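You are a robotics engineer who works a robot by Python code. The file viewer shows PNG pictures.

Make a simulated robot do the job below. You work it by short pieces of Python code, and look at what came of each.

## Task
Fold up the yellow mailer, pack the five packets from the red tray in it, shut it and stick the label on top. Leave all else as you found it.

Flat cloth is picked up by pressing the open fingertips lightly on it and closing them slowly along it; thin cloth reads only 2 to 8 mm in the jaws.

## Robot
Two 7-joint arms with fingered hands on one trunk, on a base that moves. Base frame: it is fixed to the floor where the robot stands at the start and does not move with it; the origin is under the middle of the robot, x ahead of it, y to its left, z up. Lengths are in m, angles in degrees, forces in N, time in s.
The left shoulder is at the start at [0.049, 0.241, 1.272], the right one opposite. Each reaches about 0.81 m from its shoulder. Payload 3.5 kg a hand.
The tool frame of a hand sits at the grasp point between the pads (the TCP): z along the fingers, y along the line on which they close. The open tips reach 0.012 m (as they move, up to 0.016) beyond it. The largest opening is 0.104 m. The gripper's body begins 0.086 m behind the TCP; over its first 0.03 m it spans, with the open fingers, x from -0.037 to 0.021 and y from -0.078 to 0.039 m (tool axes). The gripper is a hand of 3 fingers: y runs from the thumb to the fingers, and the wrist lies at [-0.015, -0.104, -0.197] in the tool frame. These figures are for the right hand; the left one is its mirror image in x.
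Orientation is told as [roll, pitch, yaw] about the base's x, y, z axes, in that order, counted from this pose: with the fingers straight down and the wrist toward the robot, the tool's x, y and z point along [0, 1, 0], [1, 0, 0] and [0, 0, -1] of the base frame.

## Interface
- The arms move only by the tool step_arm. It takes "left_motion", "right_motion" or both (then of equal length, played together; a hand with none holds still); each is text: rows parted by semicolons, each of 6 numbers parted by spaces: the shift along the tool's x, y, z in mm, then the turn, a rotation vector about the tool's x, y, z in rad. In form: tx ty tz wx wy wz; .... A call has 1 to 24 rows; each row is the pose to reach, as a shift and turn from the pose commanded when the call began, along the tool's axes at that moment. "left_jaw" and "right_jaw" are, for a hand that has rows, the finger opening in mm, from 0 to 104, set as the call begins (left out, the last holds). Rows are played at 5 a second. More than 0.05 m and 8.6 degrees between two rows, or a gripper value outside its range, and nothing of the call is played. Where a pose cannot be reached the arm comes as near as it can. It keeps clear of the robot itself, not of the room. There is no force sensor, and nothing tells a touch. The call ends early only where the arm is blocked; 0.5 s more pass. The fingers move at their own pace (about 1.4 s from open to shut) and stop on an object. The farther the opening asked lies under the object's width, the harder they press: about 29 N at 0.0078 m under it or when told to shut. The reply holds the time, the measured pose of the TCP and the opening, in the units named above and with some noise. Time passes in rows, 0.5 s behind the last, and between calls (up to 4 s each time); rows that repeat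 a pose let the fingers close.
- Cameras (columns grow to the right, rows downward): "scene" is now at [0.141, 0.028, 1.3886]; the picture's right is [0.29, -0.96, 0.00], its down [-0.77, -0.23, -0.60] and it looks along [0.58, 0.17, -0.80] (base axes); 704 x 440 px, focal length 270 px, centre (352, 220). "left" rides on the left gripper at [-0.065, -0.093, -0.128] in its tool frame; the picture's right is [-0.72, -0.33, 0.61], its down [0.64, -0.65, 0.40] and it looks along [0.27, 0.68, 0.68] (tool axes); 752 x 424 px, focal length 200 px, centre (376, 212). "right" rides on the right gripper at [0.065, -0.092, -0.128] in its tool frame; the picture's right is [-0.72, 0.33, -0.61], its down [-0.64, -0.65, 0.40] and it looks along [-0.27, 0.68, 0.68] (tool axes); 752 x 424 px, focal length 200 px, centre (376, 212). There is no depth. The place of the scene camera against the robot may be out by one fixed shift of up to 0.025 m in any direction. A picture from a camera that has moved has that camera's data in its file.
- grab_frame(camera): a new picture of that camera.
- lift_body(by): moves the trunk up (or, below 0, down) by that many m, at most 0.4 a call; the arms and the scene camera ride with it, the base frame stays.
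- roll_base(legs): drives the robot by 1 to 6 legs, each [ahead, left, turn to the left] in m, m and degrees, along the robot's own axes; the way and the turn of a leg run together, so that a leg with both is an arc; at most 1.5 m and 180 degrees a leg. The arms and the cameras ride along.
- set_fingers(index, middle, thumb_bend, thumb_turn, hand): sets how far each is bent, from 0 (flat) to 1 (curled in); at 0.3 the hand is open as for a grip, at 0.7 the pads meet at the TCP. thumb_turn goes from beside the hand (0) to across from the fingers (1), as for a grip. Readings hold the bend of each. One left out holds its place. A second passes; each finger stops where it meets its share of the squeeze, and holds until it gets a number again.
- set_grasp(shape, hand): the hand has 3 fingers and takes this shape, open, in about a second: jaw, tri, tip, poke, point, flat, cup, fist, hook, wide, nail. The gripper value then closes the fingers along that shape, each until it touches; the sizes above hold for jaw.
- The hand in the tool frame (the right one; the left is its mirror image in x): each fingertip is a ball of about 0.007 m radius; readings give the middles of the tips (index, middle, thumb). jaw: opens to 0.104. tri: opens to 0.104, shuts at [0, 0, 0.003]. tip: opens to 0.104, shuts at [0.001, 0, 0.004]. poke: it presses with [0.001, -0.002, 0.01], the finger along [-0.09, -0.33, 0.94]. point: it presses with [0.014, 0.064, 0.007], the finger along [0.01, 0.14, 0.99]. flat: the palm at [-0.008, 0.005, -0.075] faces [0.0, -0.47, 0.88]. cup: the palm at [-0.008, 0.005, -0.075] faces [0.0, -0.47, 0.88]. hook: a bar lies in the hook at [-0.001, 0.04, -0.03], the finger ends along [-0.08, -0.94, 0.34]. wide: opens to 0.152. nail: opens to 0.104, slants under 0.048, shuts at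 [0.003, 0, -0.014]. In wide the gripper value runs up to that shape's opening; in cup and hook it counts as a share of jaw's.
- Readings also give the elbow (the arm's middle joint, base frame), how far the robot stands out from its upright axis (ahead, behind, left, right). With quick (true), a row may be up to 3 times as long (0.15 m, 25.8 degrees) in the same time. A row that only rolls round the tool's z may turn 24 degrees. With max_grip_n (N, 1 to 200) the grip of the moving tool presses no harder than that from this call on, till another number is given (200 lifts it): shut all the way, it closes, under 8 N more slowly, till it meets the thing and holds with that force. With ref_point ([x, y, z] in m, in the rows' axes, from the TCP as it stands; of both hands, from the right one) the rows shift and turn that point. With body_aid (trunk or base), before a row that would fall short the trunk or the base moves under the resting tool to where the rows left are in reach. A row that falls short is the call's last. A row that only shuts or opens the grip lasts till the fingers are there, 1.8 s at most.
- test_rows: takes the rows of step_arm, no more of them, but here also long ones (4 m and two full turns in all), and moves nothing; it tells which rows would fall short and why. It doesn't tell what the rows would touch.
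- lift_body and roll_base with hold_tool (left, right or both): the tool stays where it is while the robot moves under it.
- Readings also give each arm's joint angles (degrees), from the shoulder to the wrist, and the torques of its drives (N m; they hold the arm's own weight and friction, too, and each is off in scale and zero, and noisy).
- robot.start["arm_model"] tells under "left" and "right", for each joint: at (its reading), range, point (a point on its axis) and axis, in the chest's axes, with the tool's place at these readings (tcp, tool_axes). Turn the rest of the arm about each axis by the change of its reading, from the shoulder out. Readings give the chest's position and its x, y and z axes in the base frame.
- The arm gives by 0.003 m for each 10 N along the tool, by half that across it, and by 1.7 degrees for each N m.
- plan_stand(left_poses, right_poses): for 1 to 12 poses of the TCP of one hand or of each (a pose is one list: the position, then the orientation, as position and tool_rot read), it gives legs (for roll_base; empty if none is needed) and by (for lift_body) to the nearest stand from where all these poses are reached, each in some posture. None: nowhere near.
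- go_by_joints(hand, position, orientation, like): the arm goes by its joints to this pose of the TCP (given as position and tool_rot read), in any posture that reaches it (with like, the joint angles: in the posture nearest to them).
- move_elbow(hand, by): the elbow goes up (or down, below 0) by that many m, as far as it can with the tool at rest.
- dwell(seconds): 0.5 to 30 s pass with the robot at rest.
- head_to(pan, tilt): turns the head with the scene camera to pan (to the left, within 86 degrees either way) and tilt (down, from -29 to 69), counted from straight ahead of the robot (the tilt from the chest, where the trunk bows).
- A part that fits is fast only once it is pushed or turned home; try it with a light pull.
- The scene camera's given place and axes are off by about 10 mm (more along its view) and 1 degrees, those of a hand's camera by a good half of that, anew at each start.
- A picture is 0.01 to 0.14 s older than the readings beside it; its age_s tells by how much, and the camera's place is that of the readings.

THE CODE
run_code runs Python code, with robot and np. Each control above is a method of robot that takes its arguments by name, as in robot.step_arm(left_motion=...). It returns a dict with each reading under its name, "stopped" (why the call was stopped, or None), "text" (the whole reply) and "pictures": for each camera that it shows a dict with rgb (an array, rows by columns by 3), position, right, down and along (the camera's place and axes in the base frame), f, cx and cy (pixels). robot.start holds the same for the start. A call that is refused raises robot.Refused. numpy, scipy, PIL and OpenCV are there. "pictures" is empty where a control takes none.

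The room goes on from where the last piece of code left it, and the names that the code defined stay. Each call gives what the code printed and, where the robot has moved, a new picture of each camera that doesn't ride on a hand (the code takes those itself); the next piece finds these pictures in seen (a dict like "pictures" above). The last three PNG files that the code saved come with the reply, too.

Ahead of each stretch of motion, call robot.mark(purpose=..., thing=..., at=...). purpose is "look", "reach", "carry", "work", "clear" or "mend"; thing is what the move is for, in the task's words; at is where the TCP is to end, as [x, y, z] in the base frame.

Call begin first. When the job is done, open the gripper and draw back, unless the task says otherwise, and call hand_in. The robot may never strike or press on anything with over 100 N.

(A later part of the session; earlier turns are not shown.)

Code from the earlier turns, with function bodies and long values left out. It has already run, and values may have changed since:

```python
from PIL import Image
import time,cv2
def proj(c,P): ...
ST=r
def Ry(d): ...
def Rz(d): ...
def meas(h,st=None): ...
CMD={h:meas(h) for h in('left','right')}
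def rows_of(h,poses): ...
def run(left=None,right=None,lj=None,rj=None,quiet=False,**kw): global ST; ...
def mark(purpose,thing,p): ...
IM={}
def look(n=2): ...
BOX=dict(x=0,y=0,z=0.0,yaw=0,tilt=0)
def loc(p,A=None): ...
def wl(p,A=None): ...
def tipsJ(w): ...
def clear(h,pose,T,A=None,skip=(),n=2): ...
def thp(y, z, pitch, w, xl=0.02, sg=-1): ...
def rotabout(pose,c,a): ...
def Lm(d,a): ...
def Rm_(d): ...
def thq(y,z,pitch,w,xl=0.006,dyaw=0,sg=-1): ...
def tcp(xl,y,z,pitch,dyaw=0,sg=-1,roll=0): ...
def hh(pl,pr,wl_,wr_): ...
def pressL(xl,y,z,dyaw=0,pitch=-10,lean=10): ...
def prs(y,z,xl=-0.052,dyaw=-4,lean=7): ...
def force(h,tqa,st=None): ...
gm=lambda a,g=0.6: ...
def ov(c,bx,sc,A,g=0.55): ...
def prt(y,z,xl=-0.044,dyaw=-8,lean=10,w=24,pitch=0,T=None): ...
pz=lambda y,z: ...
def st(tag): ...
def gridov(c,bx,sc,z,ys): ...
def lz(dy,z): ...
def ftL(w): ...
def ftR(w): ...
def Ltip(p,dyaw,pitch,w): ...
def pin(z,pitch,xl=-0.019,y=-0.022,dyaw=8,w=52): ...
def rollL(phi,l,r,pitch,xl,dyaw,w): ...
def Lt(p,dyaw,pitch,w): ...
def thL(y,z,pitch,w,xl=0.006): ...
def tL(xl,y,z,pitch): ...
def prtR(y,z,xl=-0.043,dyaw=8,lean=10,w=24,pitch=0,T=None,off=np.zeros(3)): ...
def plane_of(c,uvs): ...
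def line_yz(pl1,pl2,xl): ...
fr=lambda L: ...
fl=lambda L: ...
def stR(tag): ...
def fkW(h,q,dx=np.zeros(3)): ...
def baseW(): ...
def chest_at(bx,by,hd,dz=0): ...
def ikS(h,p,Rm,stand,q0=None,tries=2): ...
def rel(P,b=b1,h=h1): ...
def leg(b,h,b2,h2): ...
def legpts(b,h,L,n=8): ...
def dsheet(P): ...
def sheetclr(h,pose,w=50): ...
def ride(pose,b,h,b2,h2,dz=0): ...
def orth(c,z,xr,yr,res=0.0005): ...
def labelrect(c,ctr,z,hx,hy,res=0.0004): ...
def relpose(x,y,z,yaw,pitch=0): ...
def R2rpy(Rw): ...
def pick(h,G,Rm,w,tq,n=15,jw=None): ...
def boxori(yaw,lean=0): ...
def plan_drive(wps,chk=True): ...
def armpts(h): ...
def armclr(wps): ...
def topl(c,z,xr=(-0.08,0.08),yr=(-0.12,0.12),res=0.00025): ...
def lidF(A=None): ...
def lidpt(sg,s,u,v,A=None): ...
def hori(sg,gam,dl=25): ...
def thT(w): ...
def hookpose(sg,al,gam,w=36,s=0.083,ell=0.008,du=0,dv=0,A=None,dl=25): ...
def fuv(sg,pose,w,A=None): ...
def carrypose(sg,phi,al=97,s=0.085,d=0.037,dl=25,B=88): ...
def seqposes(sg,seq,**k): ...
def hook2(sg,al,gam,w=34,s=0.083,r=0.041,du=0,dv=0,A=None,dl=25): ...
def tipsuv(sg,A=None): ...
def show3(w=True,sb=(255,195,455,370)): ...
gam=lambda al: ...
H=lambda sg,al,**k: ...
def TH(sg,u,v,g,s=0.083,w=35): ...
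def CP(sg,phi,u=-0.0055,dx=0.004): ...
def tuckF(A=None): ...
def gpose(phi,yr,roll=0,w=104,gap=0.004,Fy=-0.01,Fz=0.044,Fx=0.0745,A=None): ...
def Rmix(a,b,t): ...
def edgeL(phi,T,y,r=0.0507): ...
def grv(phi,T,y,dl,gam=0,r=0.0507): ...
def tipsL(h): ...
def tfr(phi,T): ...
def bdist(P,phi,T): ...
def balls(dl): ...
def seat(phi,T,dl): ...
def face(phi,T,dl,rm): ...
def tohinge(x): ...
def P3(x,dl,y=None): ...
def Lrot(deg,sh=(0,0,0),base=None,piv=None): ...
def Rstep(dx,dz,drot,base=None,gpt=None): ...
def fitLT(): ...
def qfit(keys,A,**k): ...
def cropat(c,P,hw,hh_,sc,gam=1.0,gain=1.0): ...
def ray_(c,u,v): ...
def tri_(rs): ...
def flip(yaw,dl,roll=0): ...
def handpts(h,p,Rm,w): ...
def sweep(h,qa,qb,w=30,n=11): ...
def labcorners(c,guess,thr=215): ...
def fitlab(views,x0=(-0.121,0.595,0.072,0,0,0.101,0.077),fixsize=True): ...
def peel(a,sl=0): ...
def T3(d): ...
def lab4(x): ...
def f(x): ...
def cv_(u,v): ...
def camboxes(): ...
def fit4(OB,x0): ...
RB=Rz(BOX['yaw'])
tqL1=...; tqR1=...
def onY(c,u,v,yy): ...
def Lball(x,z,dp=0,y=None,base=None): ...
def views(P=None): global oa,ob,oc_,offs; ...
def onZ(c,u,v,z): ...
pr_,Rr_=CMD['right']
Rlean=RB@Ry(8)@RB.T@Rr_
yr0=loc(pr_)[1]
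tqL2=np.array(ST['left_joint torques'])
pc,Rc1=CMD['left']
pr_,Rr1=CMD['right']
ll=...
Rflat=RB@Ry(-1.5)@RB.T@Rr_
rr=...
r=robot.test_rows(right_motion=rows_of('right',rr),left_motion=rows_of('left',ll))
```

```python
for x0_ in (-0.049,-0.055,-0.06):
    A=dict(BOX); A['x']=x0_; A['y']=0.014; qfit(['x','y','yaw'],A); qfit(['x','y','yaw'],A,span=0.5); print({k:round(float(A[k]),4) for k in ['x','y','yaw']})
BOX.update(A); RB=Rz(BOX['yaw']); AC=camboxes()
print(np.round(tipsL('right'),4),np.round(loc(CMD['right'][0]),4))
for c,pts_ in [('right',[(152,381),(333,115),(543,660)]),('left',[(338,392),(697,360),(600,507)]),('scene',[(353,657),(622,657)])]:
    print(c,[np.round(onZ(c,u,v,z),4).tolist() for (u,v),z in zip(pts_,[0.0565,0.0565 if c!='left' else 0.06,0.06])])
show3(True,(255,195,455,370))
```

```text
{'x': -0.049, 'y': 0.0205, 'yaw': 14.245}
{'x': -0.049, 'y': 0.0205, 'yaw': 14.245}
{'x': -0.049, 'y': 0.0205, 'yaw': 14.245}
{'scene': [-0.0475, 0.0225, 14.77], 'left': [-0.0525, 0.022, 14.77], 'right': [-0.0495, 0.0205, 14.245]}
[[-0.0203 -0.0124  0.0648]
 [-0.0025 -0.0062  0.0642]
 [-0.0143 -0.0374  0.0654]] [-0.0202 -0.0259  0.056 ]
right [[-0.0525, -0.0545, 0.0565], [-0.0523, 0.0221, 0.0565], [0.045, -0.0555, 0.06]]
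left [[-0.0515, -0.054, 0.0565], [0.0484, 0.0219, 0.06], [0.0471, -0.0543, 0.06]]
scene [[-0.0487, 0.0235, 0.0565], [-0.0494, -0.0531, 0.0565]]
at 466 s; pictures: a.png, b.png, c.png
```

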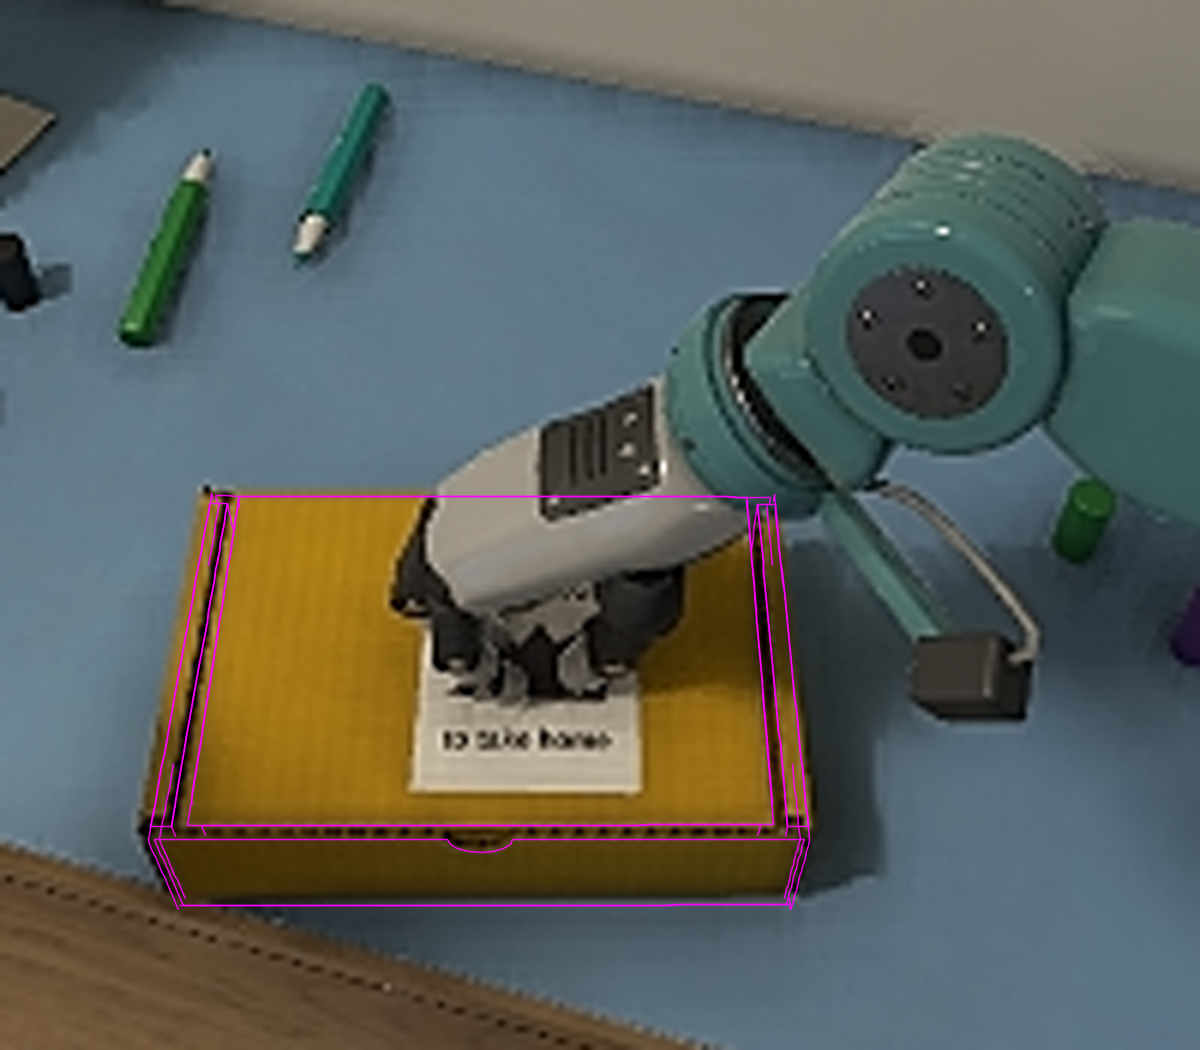

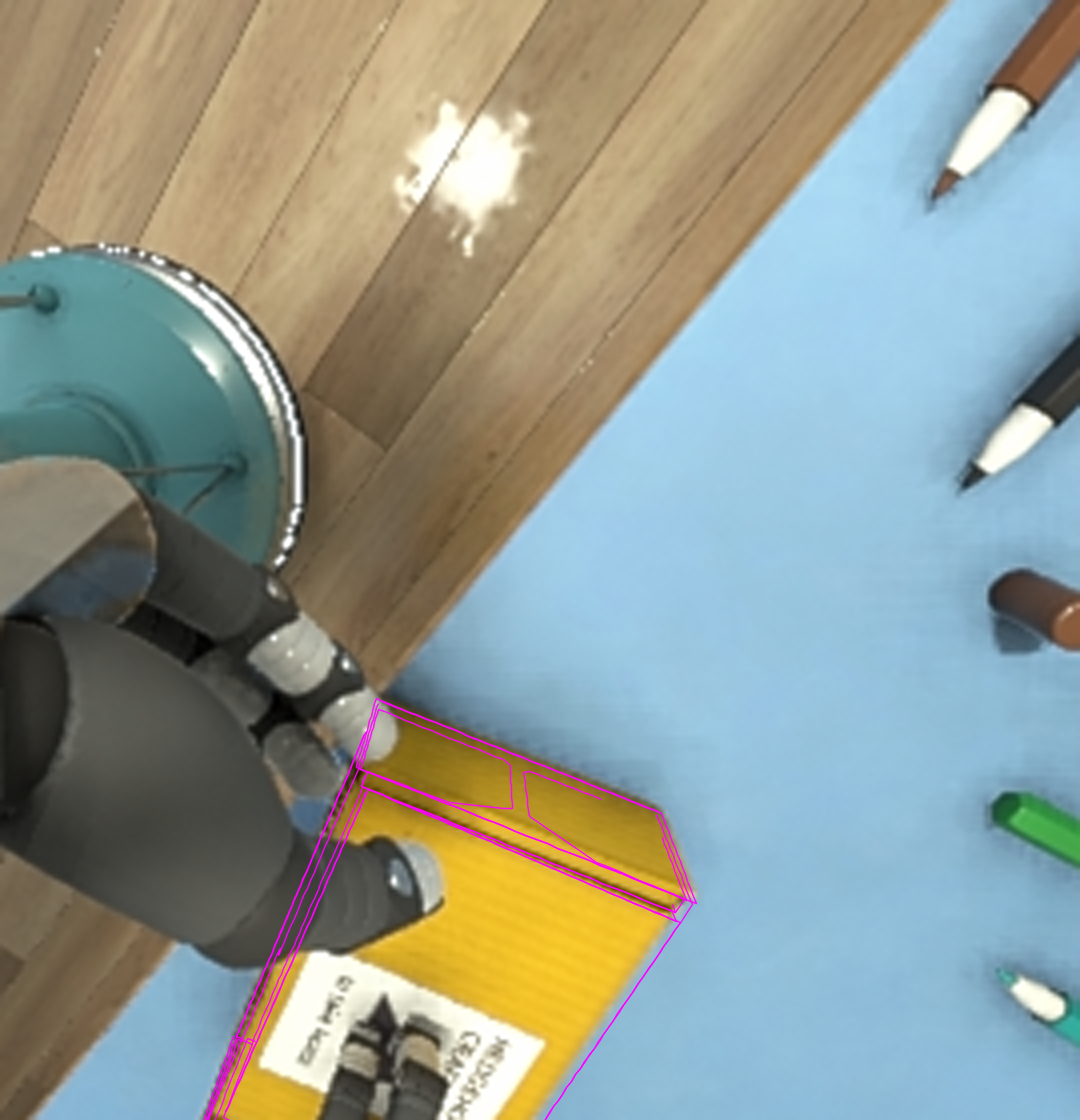

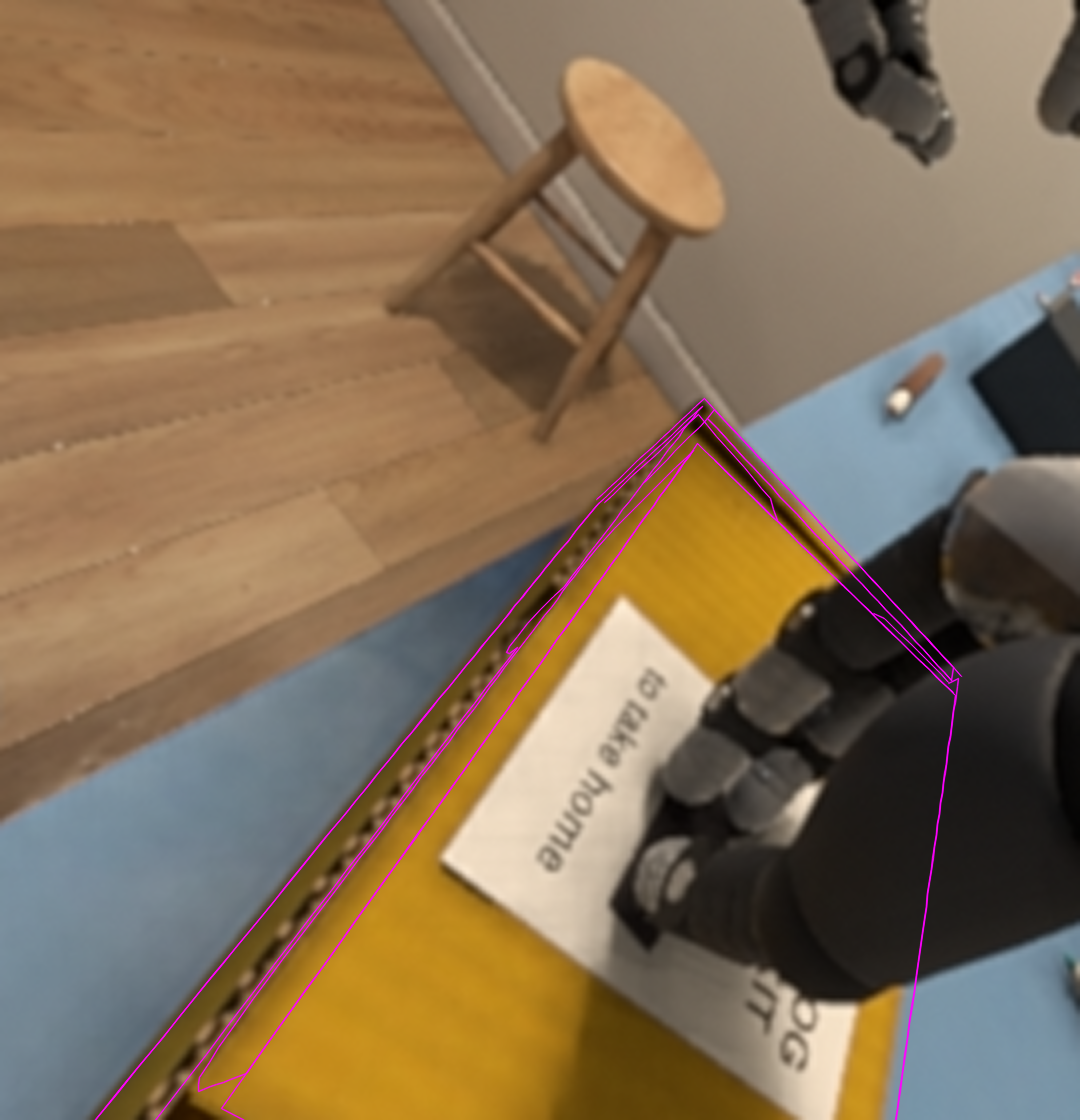

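```python
pr_,Rr2=CMD['right']
yq=-0.0175
seq=[(-0.018,-0.0245,0.067),(-0.02,-0.022,0.076),(-0.031,-0.019,0.079),(-0.038,yq,0.074),(-0.0385,yq,0.067),(-0.0385,yq,0.062),(-0.0385,yq,0.058),(-0.0385,yq,0.058),
     (-0.033,yq,0.058),(-0.025,yq,0.058),(-0.016,yq,0.058),(-0.007,yq,0.058),(0.002,yq,0.058),(0.008,yq,0.0585)]
rr=[(wl(np.array(s_)),Rr2) for s_ in seq]
r=robot.test_rows(right_motion=rows_of('right',rr)); print(r['text'])
if 'every row' in r['text']:
    mark('work','label',rr[-1][0])
    run(right=rr)
    print(force('right',tqR1))
    BOX['x']+=0.022; BOX['y']+=0.005
    look(3); qfit(['x','y','yaw'],BOX,span=1.5); qfit(['x','y','yaw'],BOX); RB=Rz(BOX['yaw'])
    print({k:round(float(BOX[k]),4) for k in ['x','y','yaw']},np.round(tipsL('right'),4))
    views()
```

```text
every row is in reach
right fingertips at the last pose, as now bent (base frame): [[0.585, 0.079, 0.857], [0.597, 0.094, 0.855], [0.603, 0.061, 0.857]]
t 468.9
right p [-0.0415  0.0075  0.0697] err mm [-4.5  2.  11.2] deg [0.2 0.5 0.2] w 0.0097 bend [0.66, 0.66, 0.66, 1.0] 
   q [55.6, 19.4, -71.6, 81.6, 76.5, -56.1, -40.7] tq [9.54, 3.1, 1.44, -1.75, -2.12, 0.29, -0.55] 
   tips [[-0.0503, 0.0175, 0.0655], [-0.0334, 0.0223, 0.0665], [-0.0397, -0.0017, 0.0681]]
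[  8.2   3.9 -19.4]
{'x': -0.072, 'y': 0.0145, 'yaw': 14.42} [[ 0.0217 -0.0025  0.0655]
 [ 0.0393 -0.0021  0.0665]
 [ 0.0272 -0.0238  0.0681]]
at 469 s; pictures: scene, a.png, b.png, c.png
```

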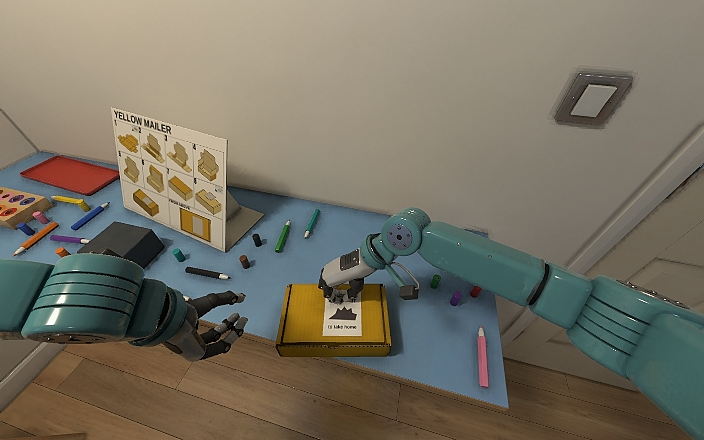

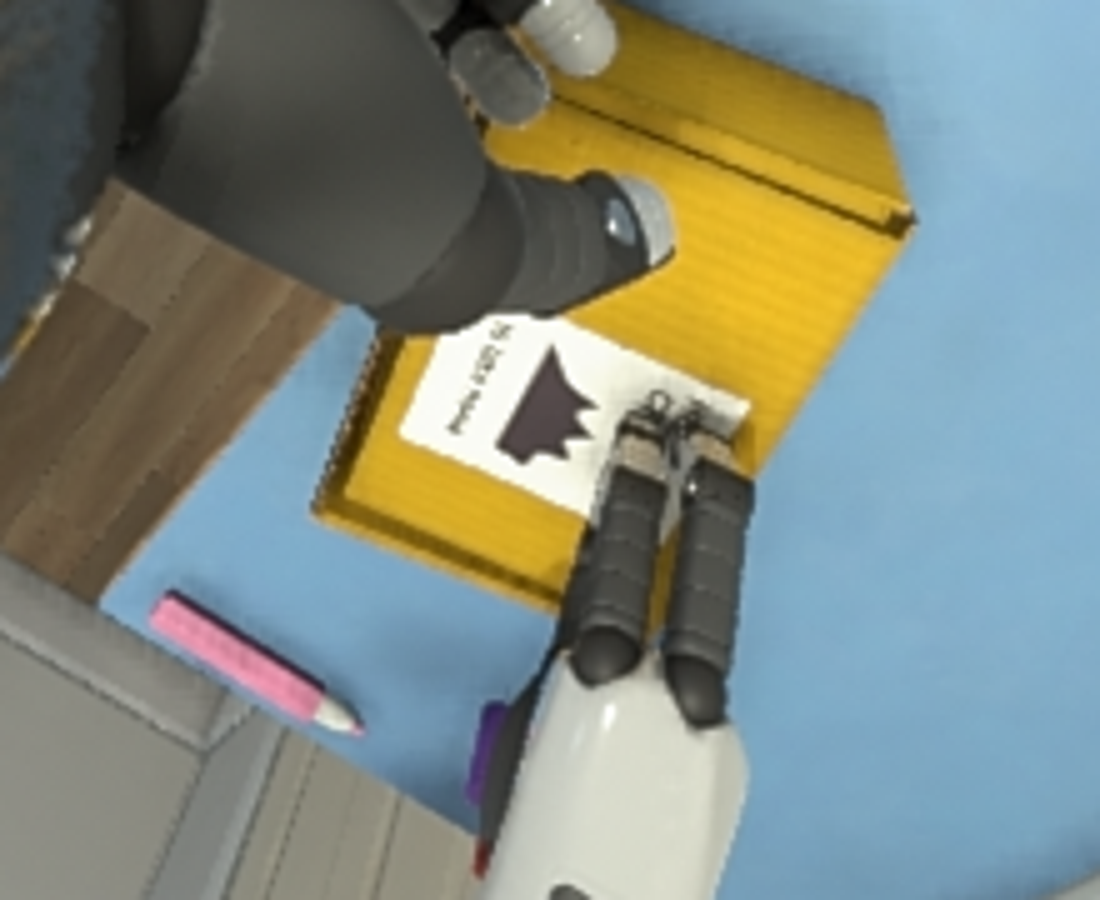

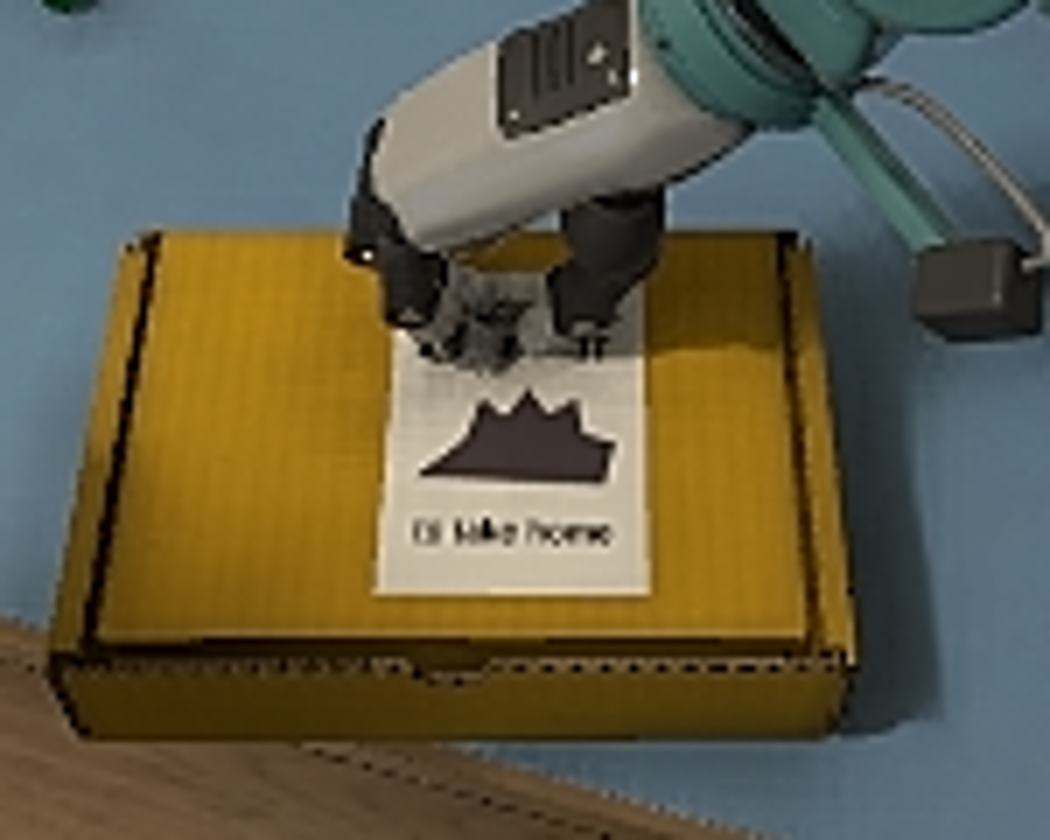

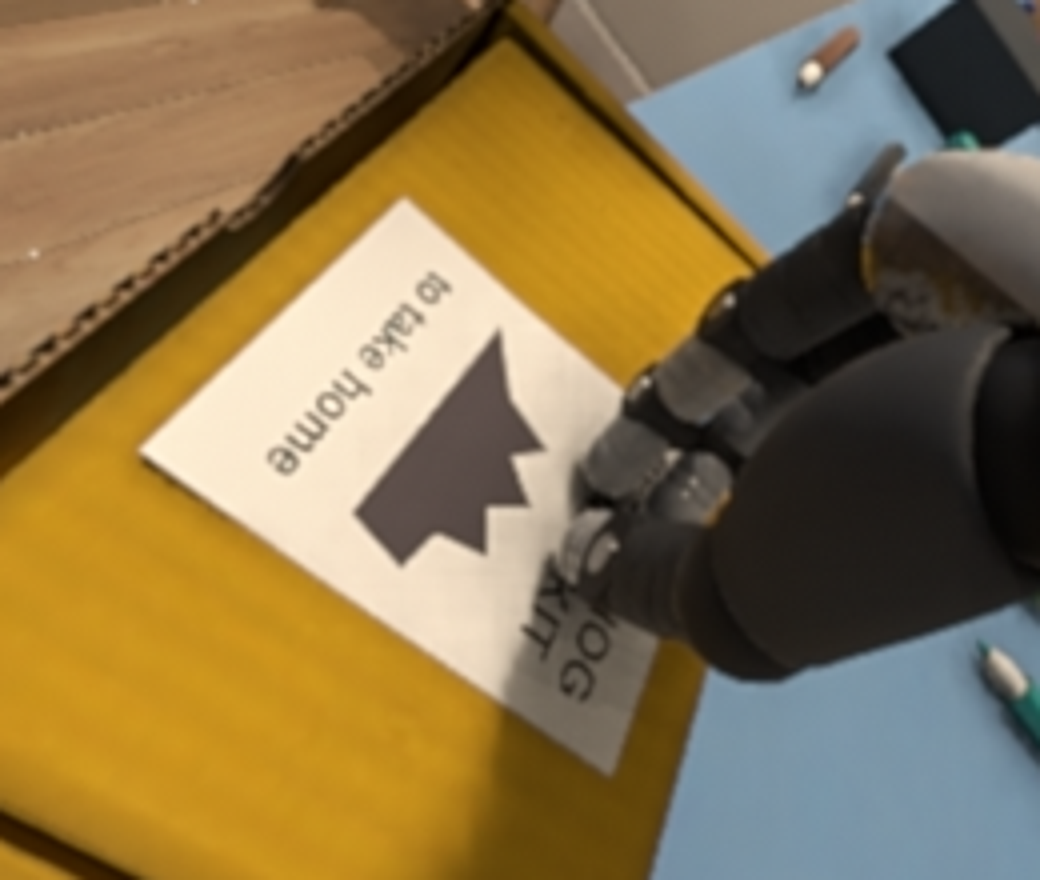

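```python
pr_,Rr2=CMD['right']; pm=meas('right')[0]
base_=np.array([pm[0],pm[1],0])
rr=[(np.array([pr_[0]*(1-t)+pm[0]*t,pr_[1]*(1-t)+pm[1]*t,z]),Rr2) for t,z in [(0.7,0.064),(1,0.071),(1,0.079),(1,0.09)]]
mark('clear','label',rr[-1][0])
run(right=rr)
print(force('right',tqR1))
views(); qfit(['x','y','yaw'],BOX); RB=Rz(BOX['yaw'])
print({k:round(float(BOX[k]),4) for k in ['x','y','yaw']},np.round(tipsL('right'),4))
```

```text
t 470.4
right p [-0.0424  0.0067  0.0909] err mm [-1.  -0.7  0.9] deg [ 0.1 -0.1  0.2] w 0.011 bend [0.66, 0.66, 0.66, 1.0] 
   q [57.9, 20.8, -72.3, 85.7, 76.2, -57.0, -36.8] tq [12.55, -1.35, 4.61, 3.67, 0.33, 0.51, 0.09] 
   tips [[-0.0512, 0.0168, 0.0866], [-0.0343, 0.0215, 0.0878], [-0.0398, -0.0055, 0.0874]]
[ 0.   2.3 -2.7]
{'x': -0.0665, 'y': 0.008, 'yaw': 14.595} [[ 0.017   0.0046  0.0866]
 [ 0.0345  0.005   0.0878]
 [ 0.0225 -0.0198  0.0874]]
at 470 s; pictures: scene, a.png, b.png, c.png
```

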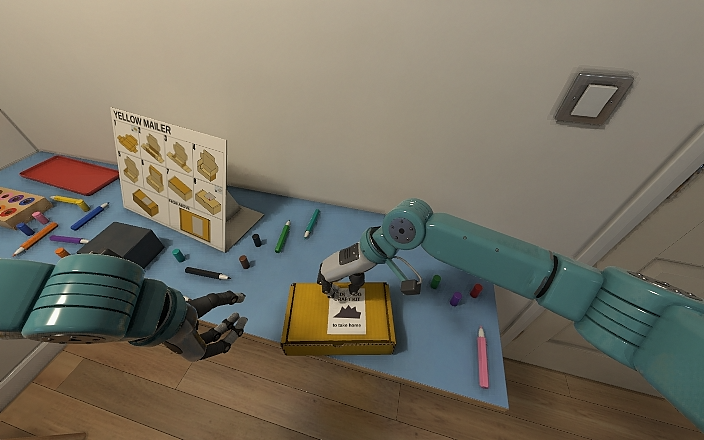

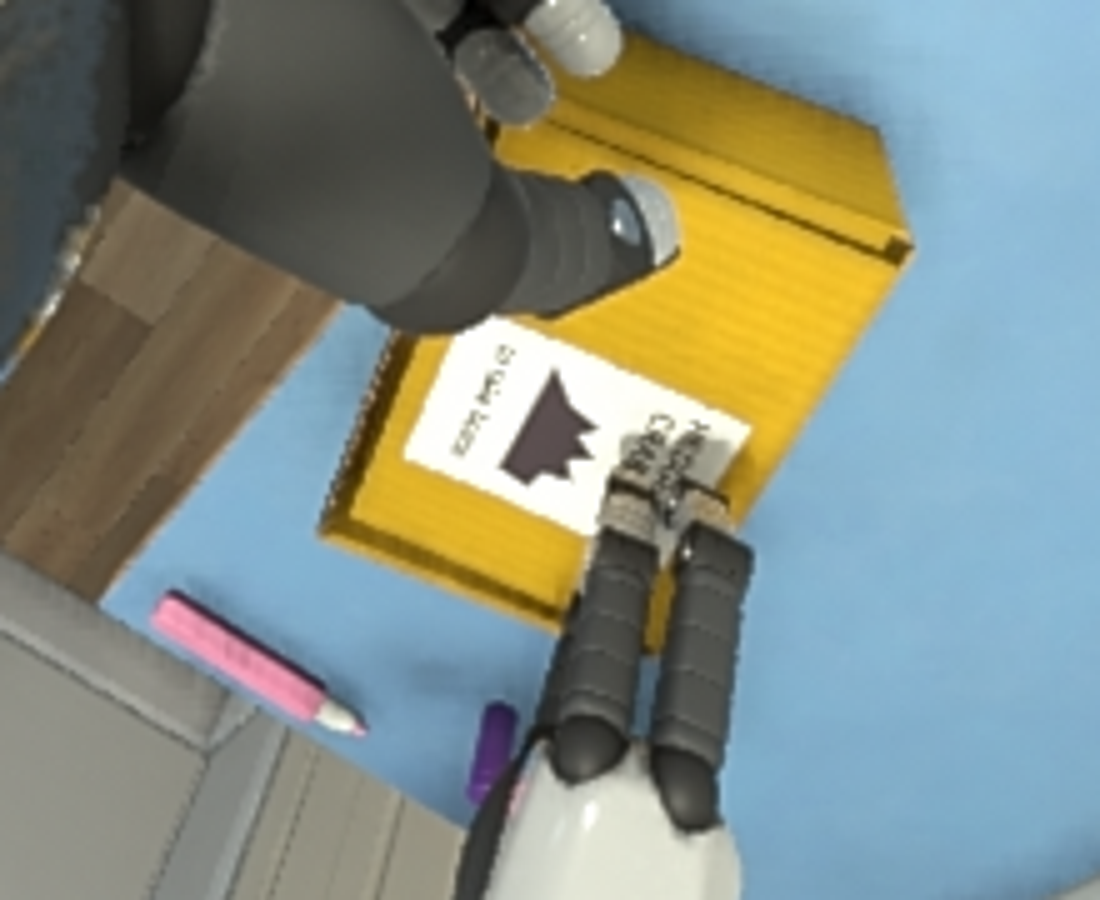

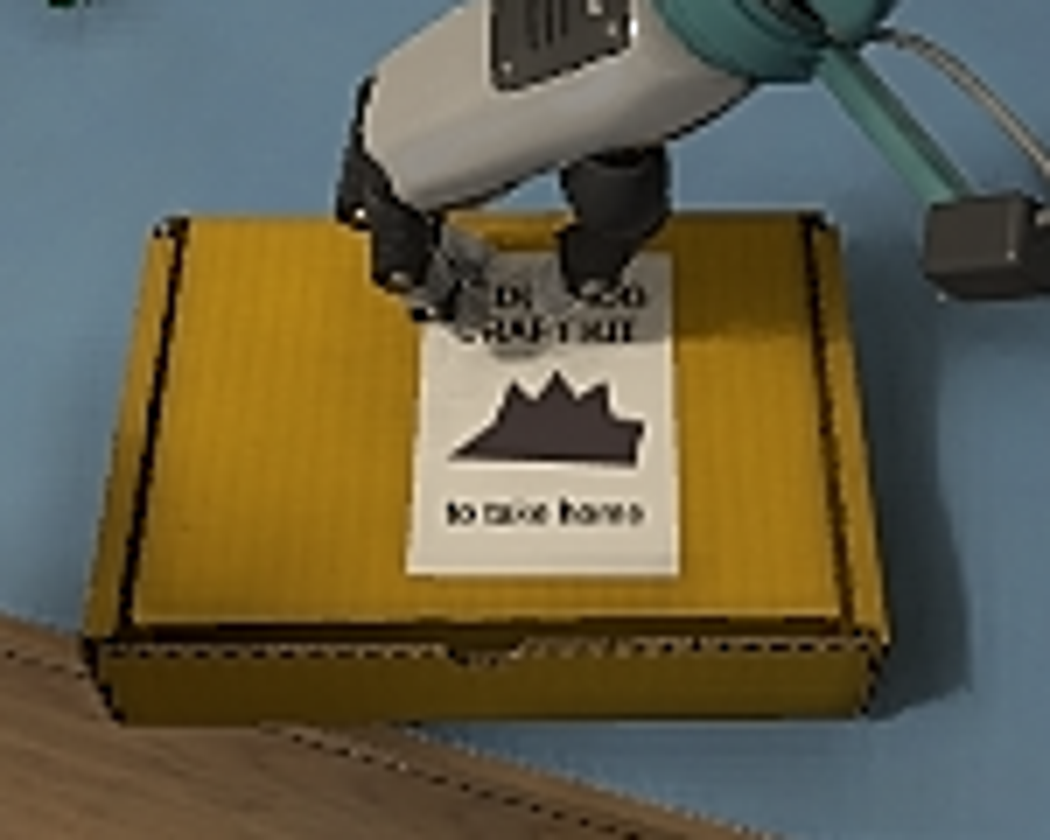

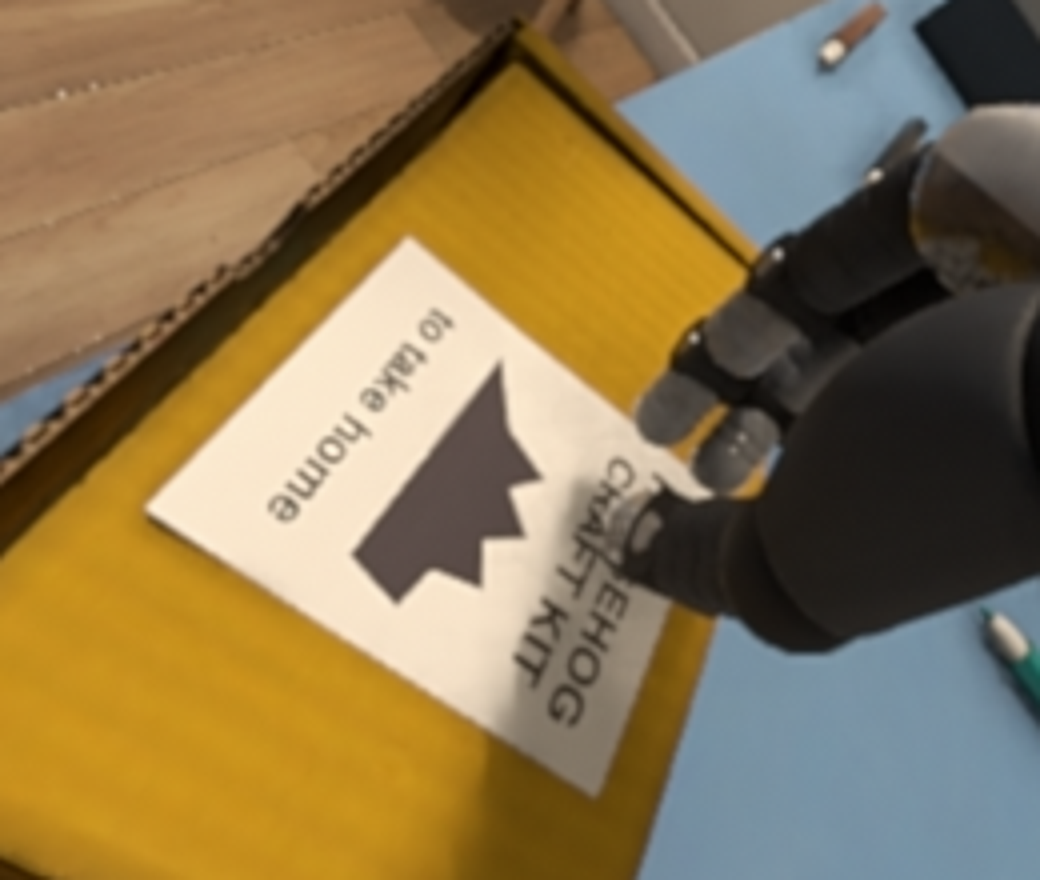

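```python
I0={c:np.asarray(IM[c]['rgb']).astype(np.float32).copy() for c in IM}; C0={c:dict(IM[c]) for c in IM}
look(6)
for c in ['scene','right','left']:
    uv=np.array(proj(IM[c],wl(np.array([0,0,0.057])))).ravel().astype(int); u,v=uv[:2]; s_=np.s_[max(v-45,0):v+45,max(u-60,0):u+60]
    print(c,cv2.phaseCorrelate(I0[c][s_].mean(2),np.asarray(IM[c]['rgb']).astype(np.float32)[s_].mean(2))[0])
for l0 in (92,94,96,98):
    A=dict(BOX); A['lid']=l0; qfit(['lid'],A,span=0.3,cams=('left','right')); print(l0,A['lid'])
Image.fromarray(np.asarray(IM['right']['rgb']).astype(np.uint8)).resize((1504,848),Image.BICUBIC).save('a.png')
b2,ob=cropat(IM['left'],wl(np.array([0,0.01,0.05])),100,100,5); b2.save('b.png')
c_,oc_=cropat(IM['right'],wl(np.array([-0.04,-0.054,0.056])),35,35,14,0.9); c_.save('c.png')
```

```text
scene (-0.0026564143424252507, -0.0010454817530103355)
right (-0.018642018672267113, 0.0006245397080277826)
left (-0.0004740232504616415, -0.0015578347654638947)
92 90.35
94 90.39999999999999
96 90.6
98 90.35
at 470 s; pictures: a.png, b.png, c.png
```

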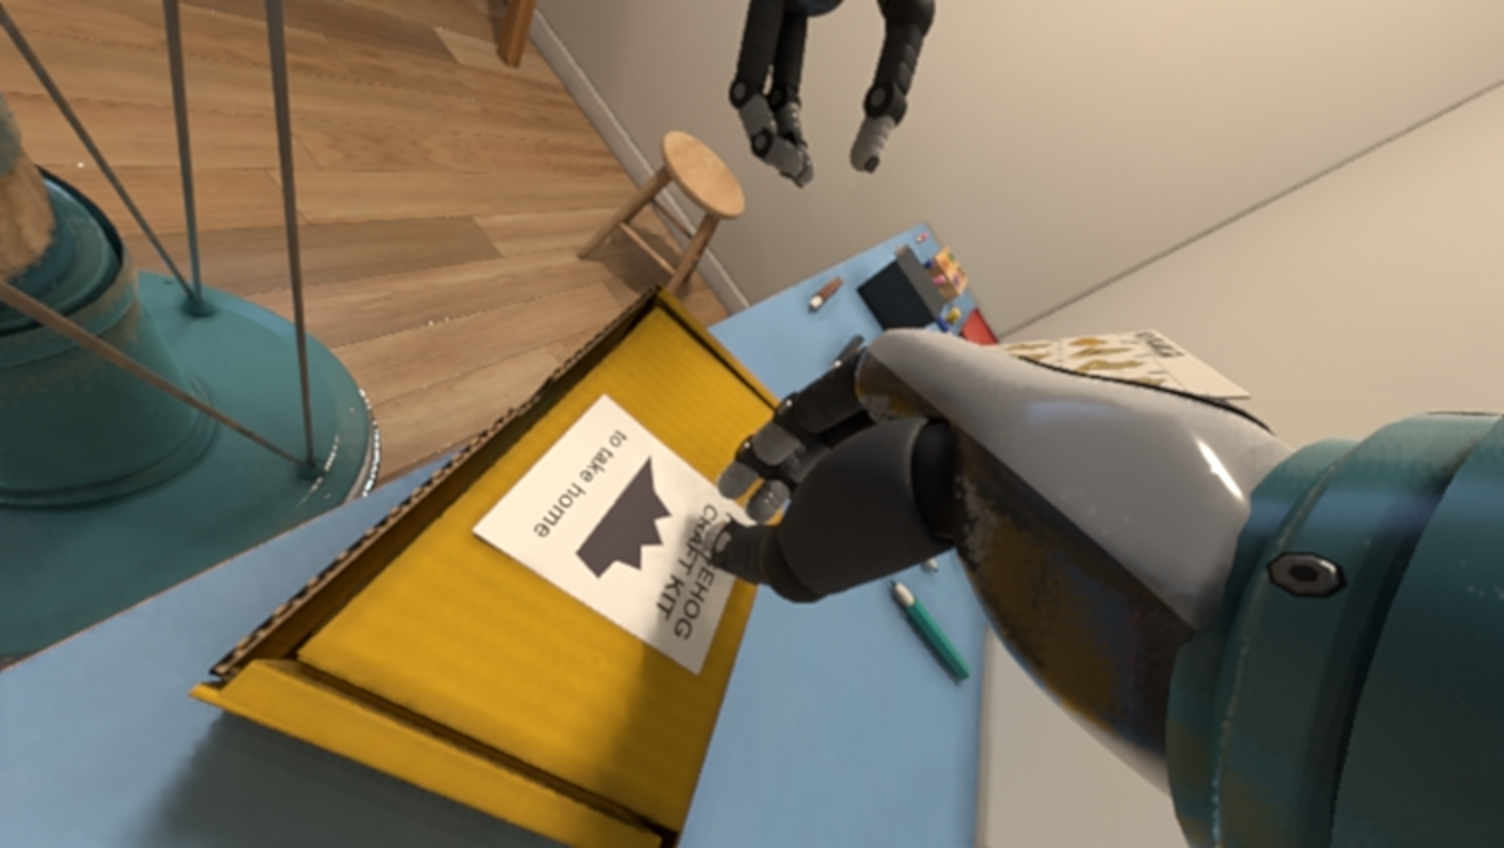

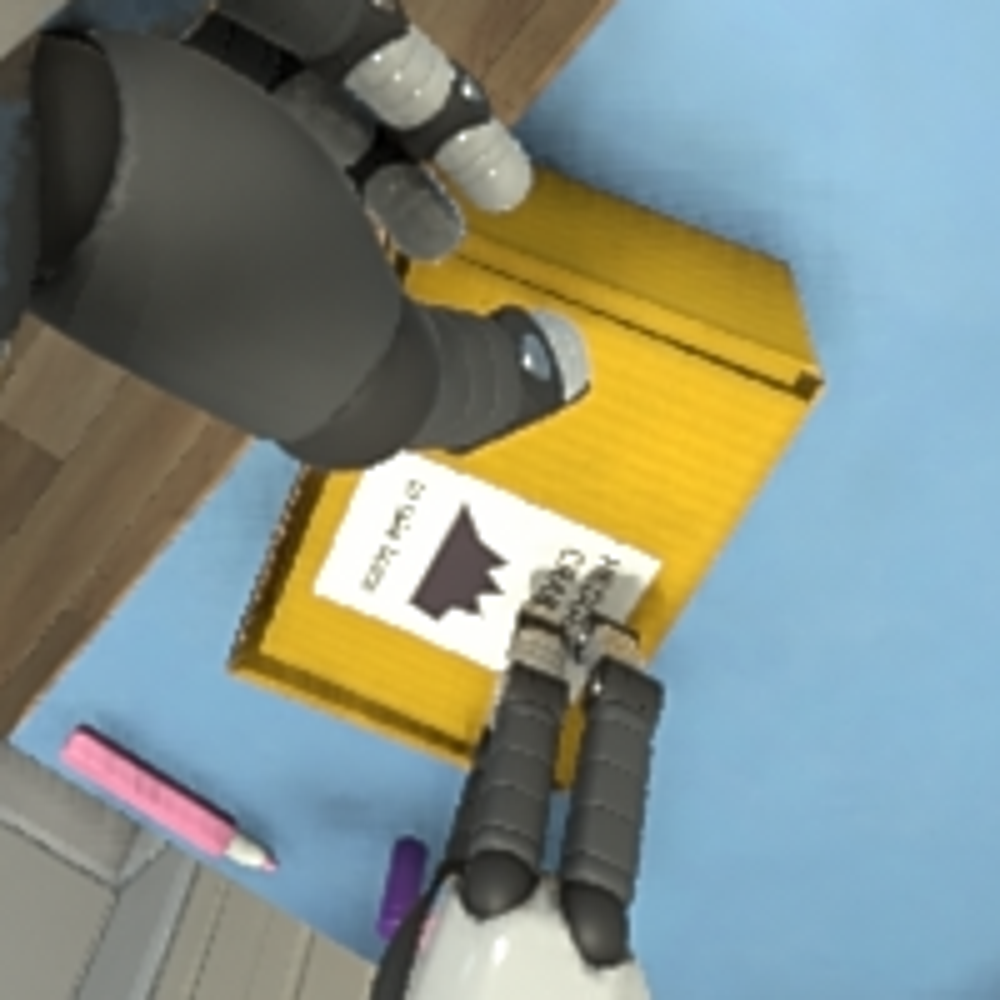

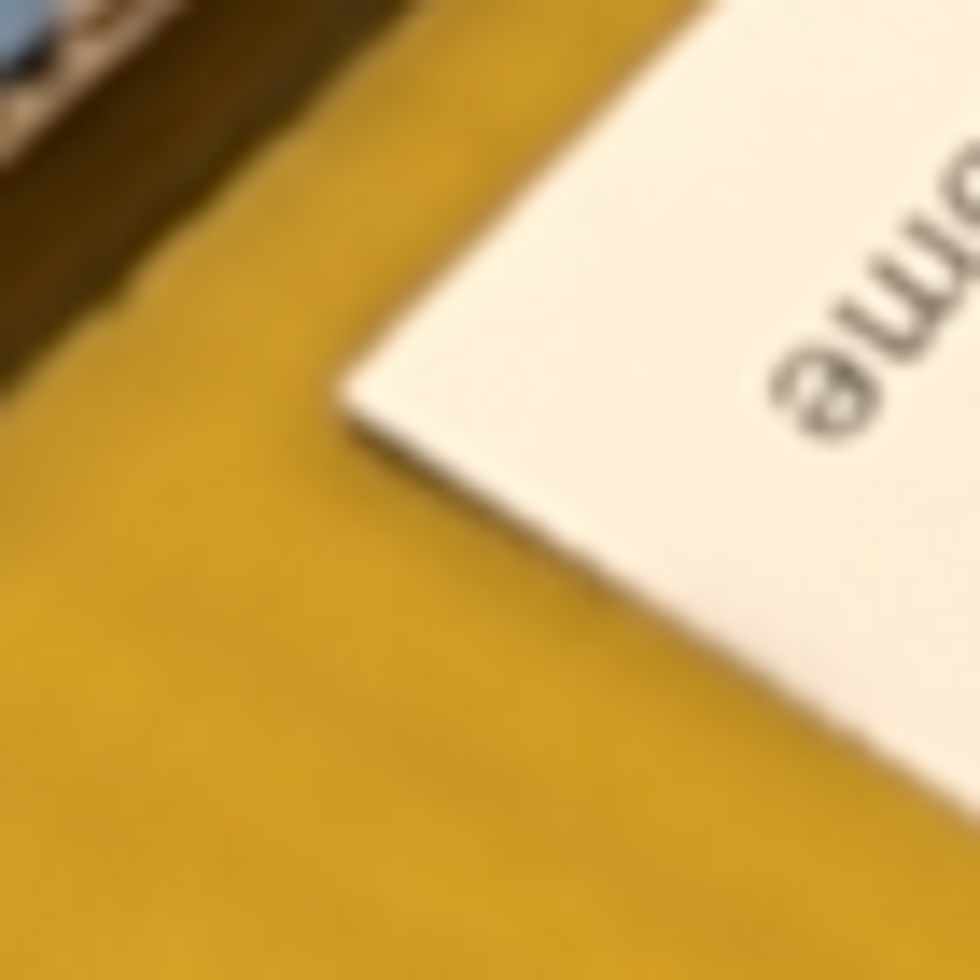

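```python
def T2(uR,uL):
    rs=[ray_(IM['right'],uR[0]/2-0.5,uR[1]/2-0.5),ray_(IM['left'],ob[0]+uL[0]/5-0.5,ob[1]+uL[1]/5-0.5)]
    X,res=tri_(rs); return np.round(loc(X),4),[float(r_) for r_ in res]
print('lid FR',T2((298,657),(262,650)))
print('wall FR',T2((205,688),(228,668)))
print('label FR',T2((472,531),(313,594)))
print('label hedgehog R',T2((577,553),(410,598)))
print('label hedgehog L tip',T2((653,456),(465,503)))
for l0 in (93.5,95.5):
    pass
A=dict(BOX); BOX['lid']=95.5; show3(True,(255,195,455,370))
```

```text
lid FR (array([-0.0575, -0.0973,  0.0518]), [0.2, 0.2])
wall FR (array([-0.0664, -0.1077,  0.0559]), [0.3, 0.3])
label FR (array([-0.0483, -0.0542,  0.0564]), [0.3, 0.3])
label hedgehog R (array([-0.016 , -0.041 ,  0.0539]), [0.1, 0.1])
label hedgehog L tip (array([-0.0136,  0.0117,  0.0571]), [0.1, 0.1])
at 470 s; pictures: a.png, b.png, c.png
```

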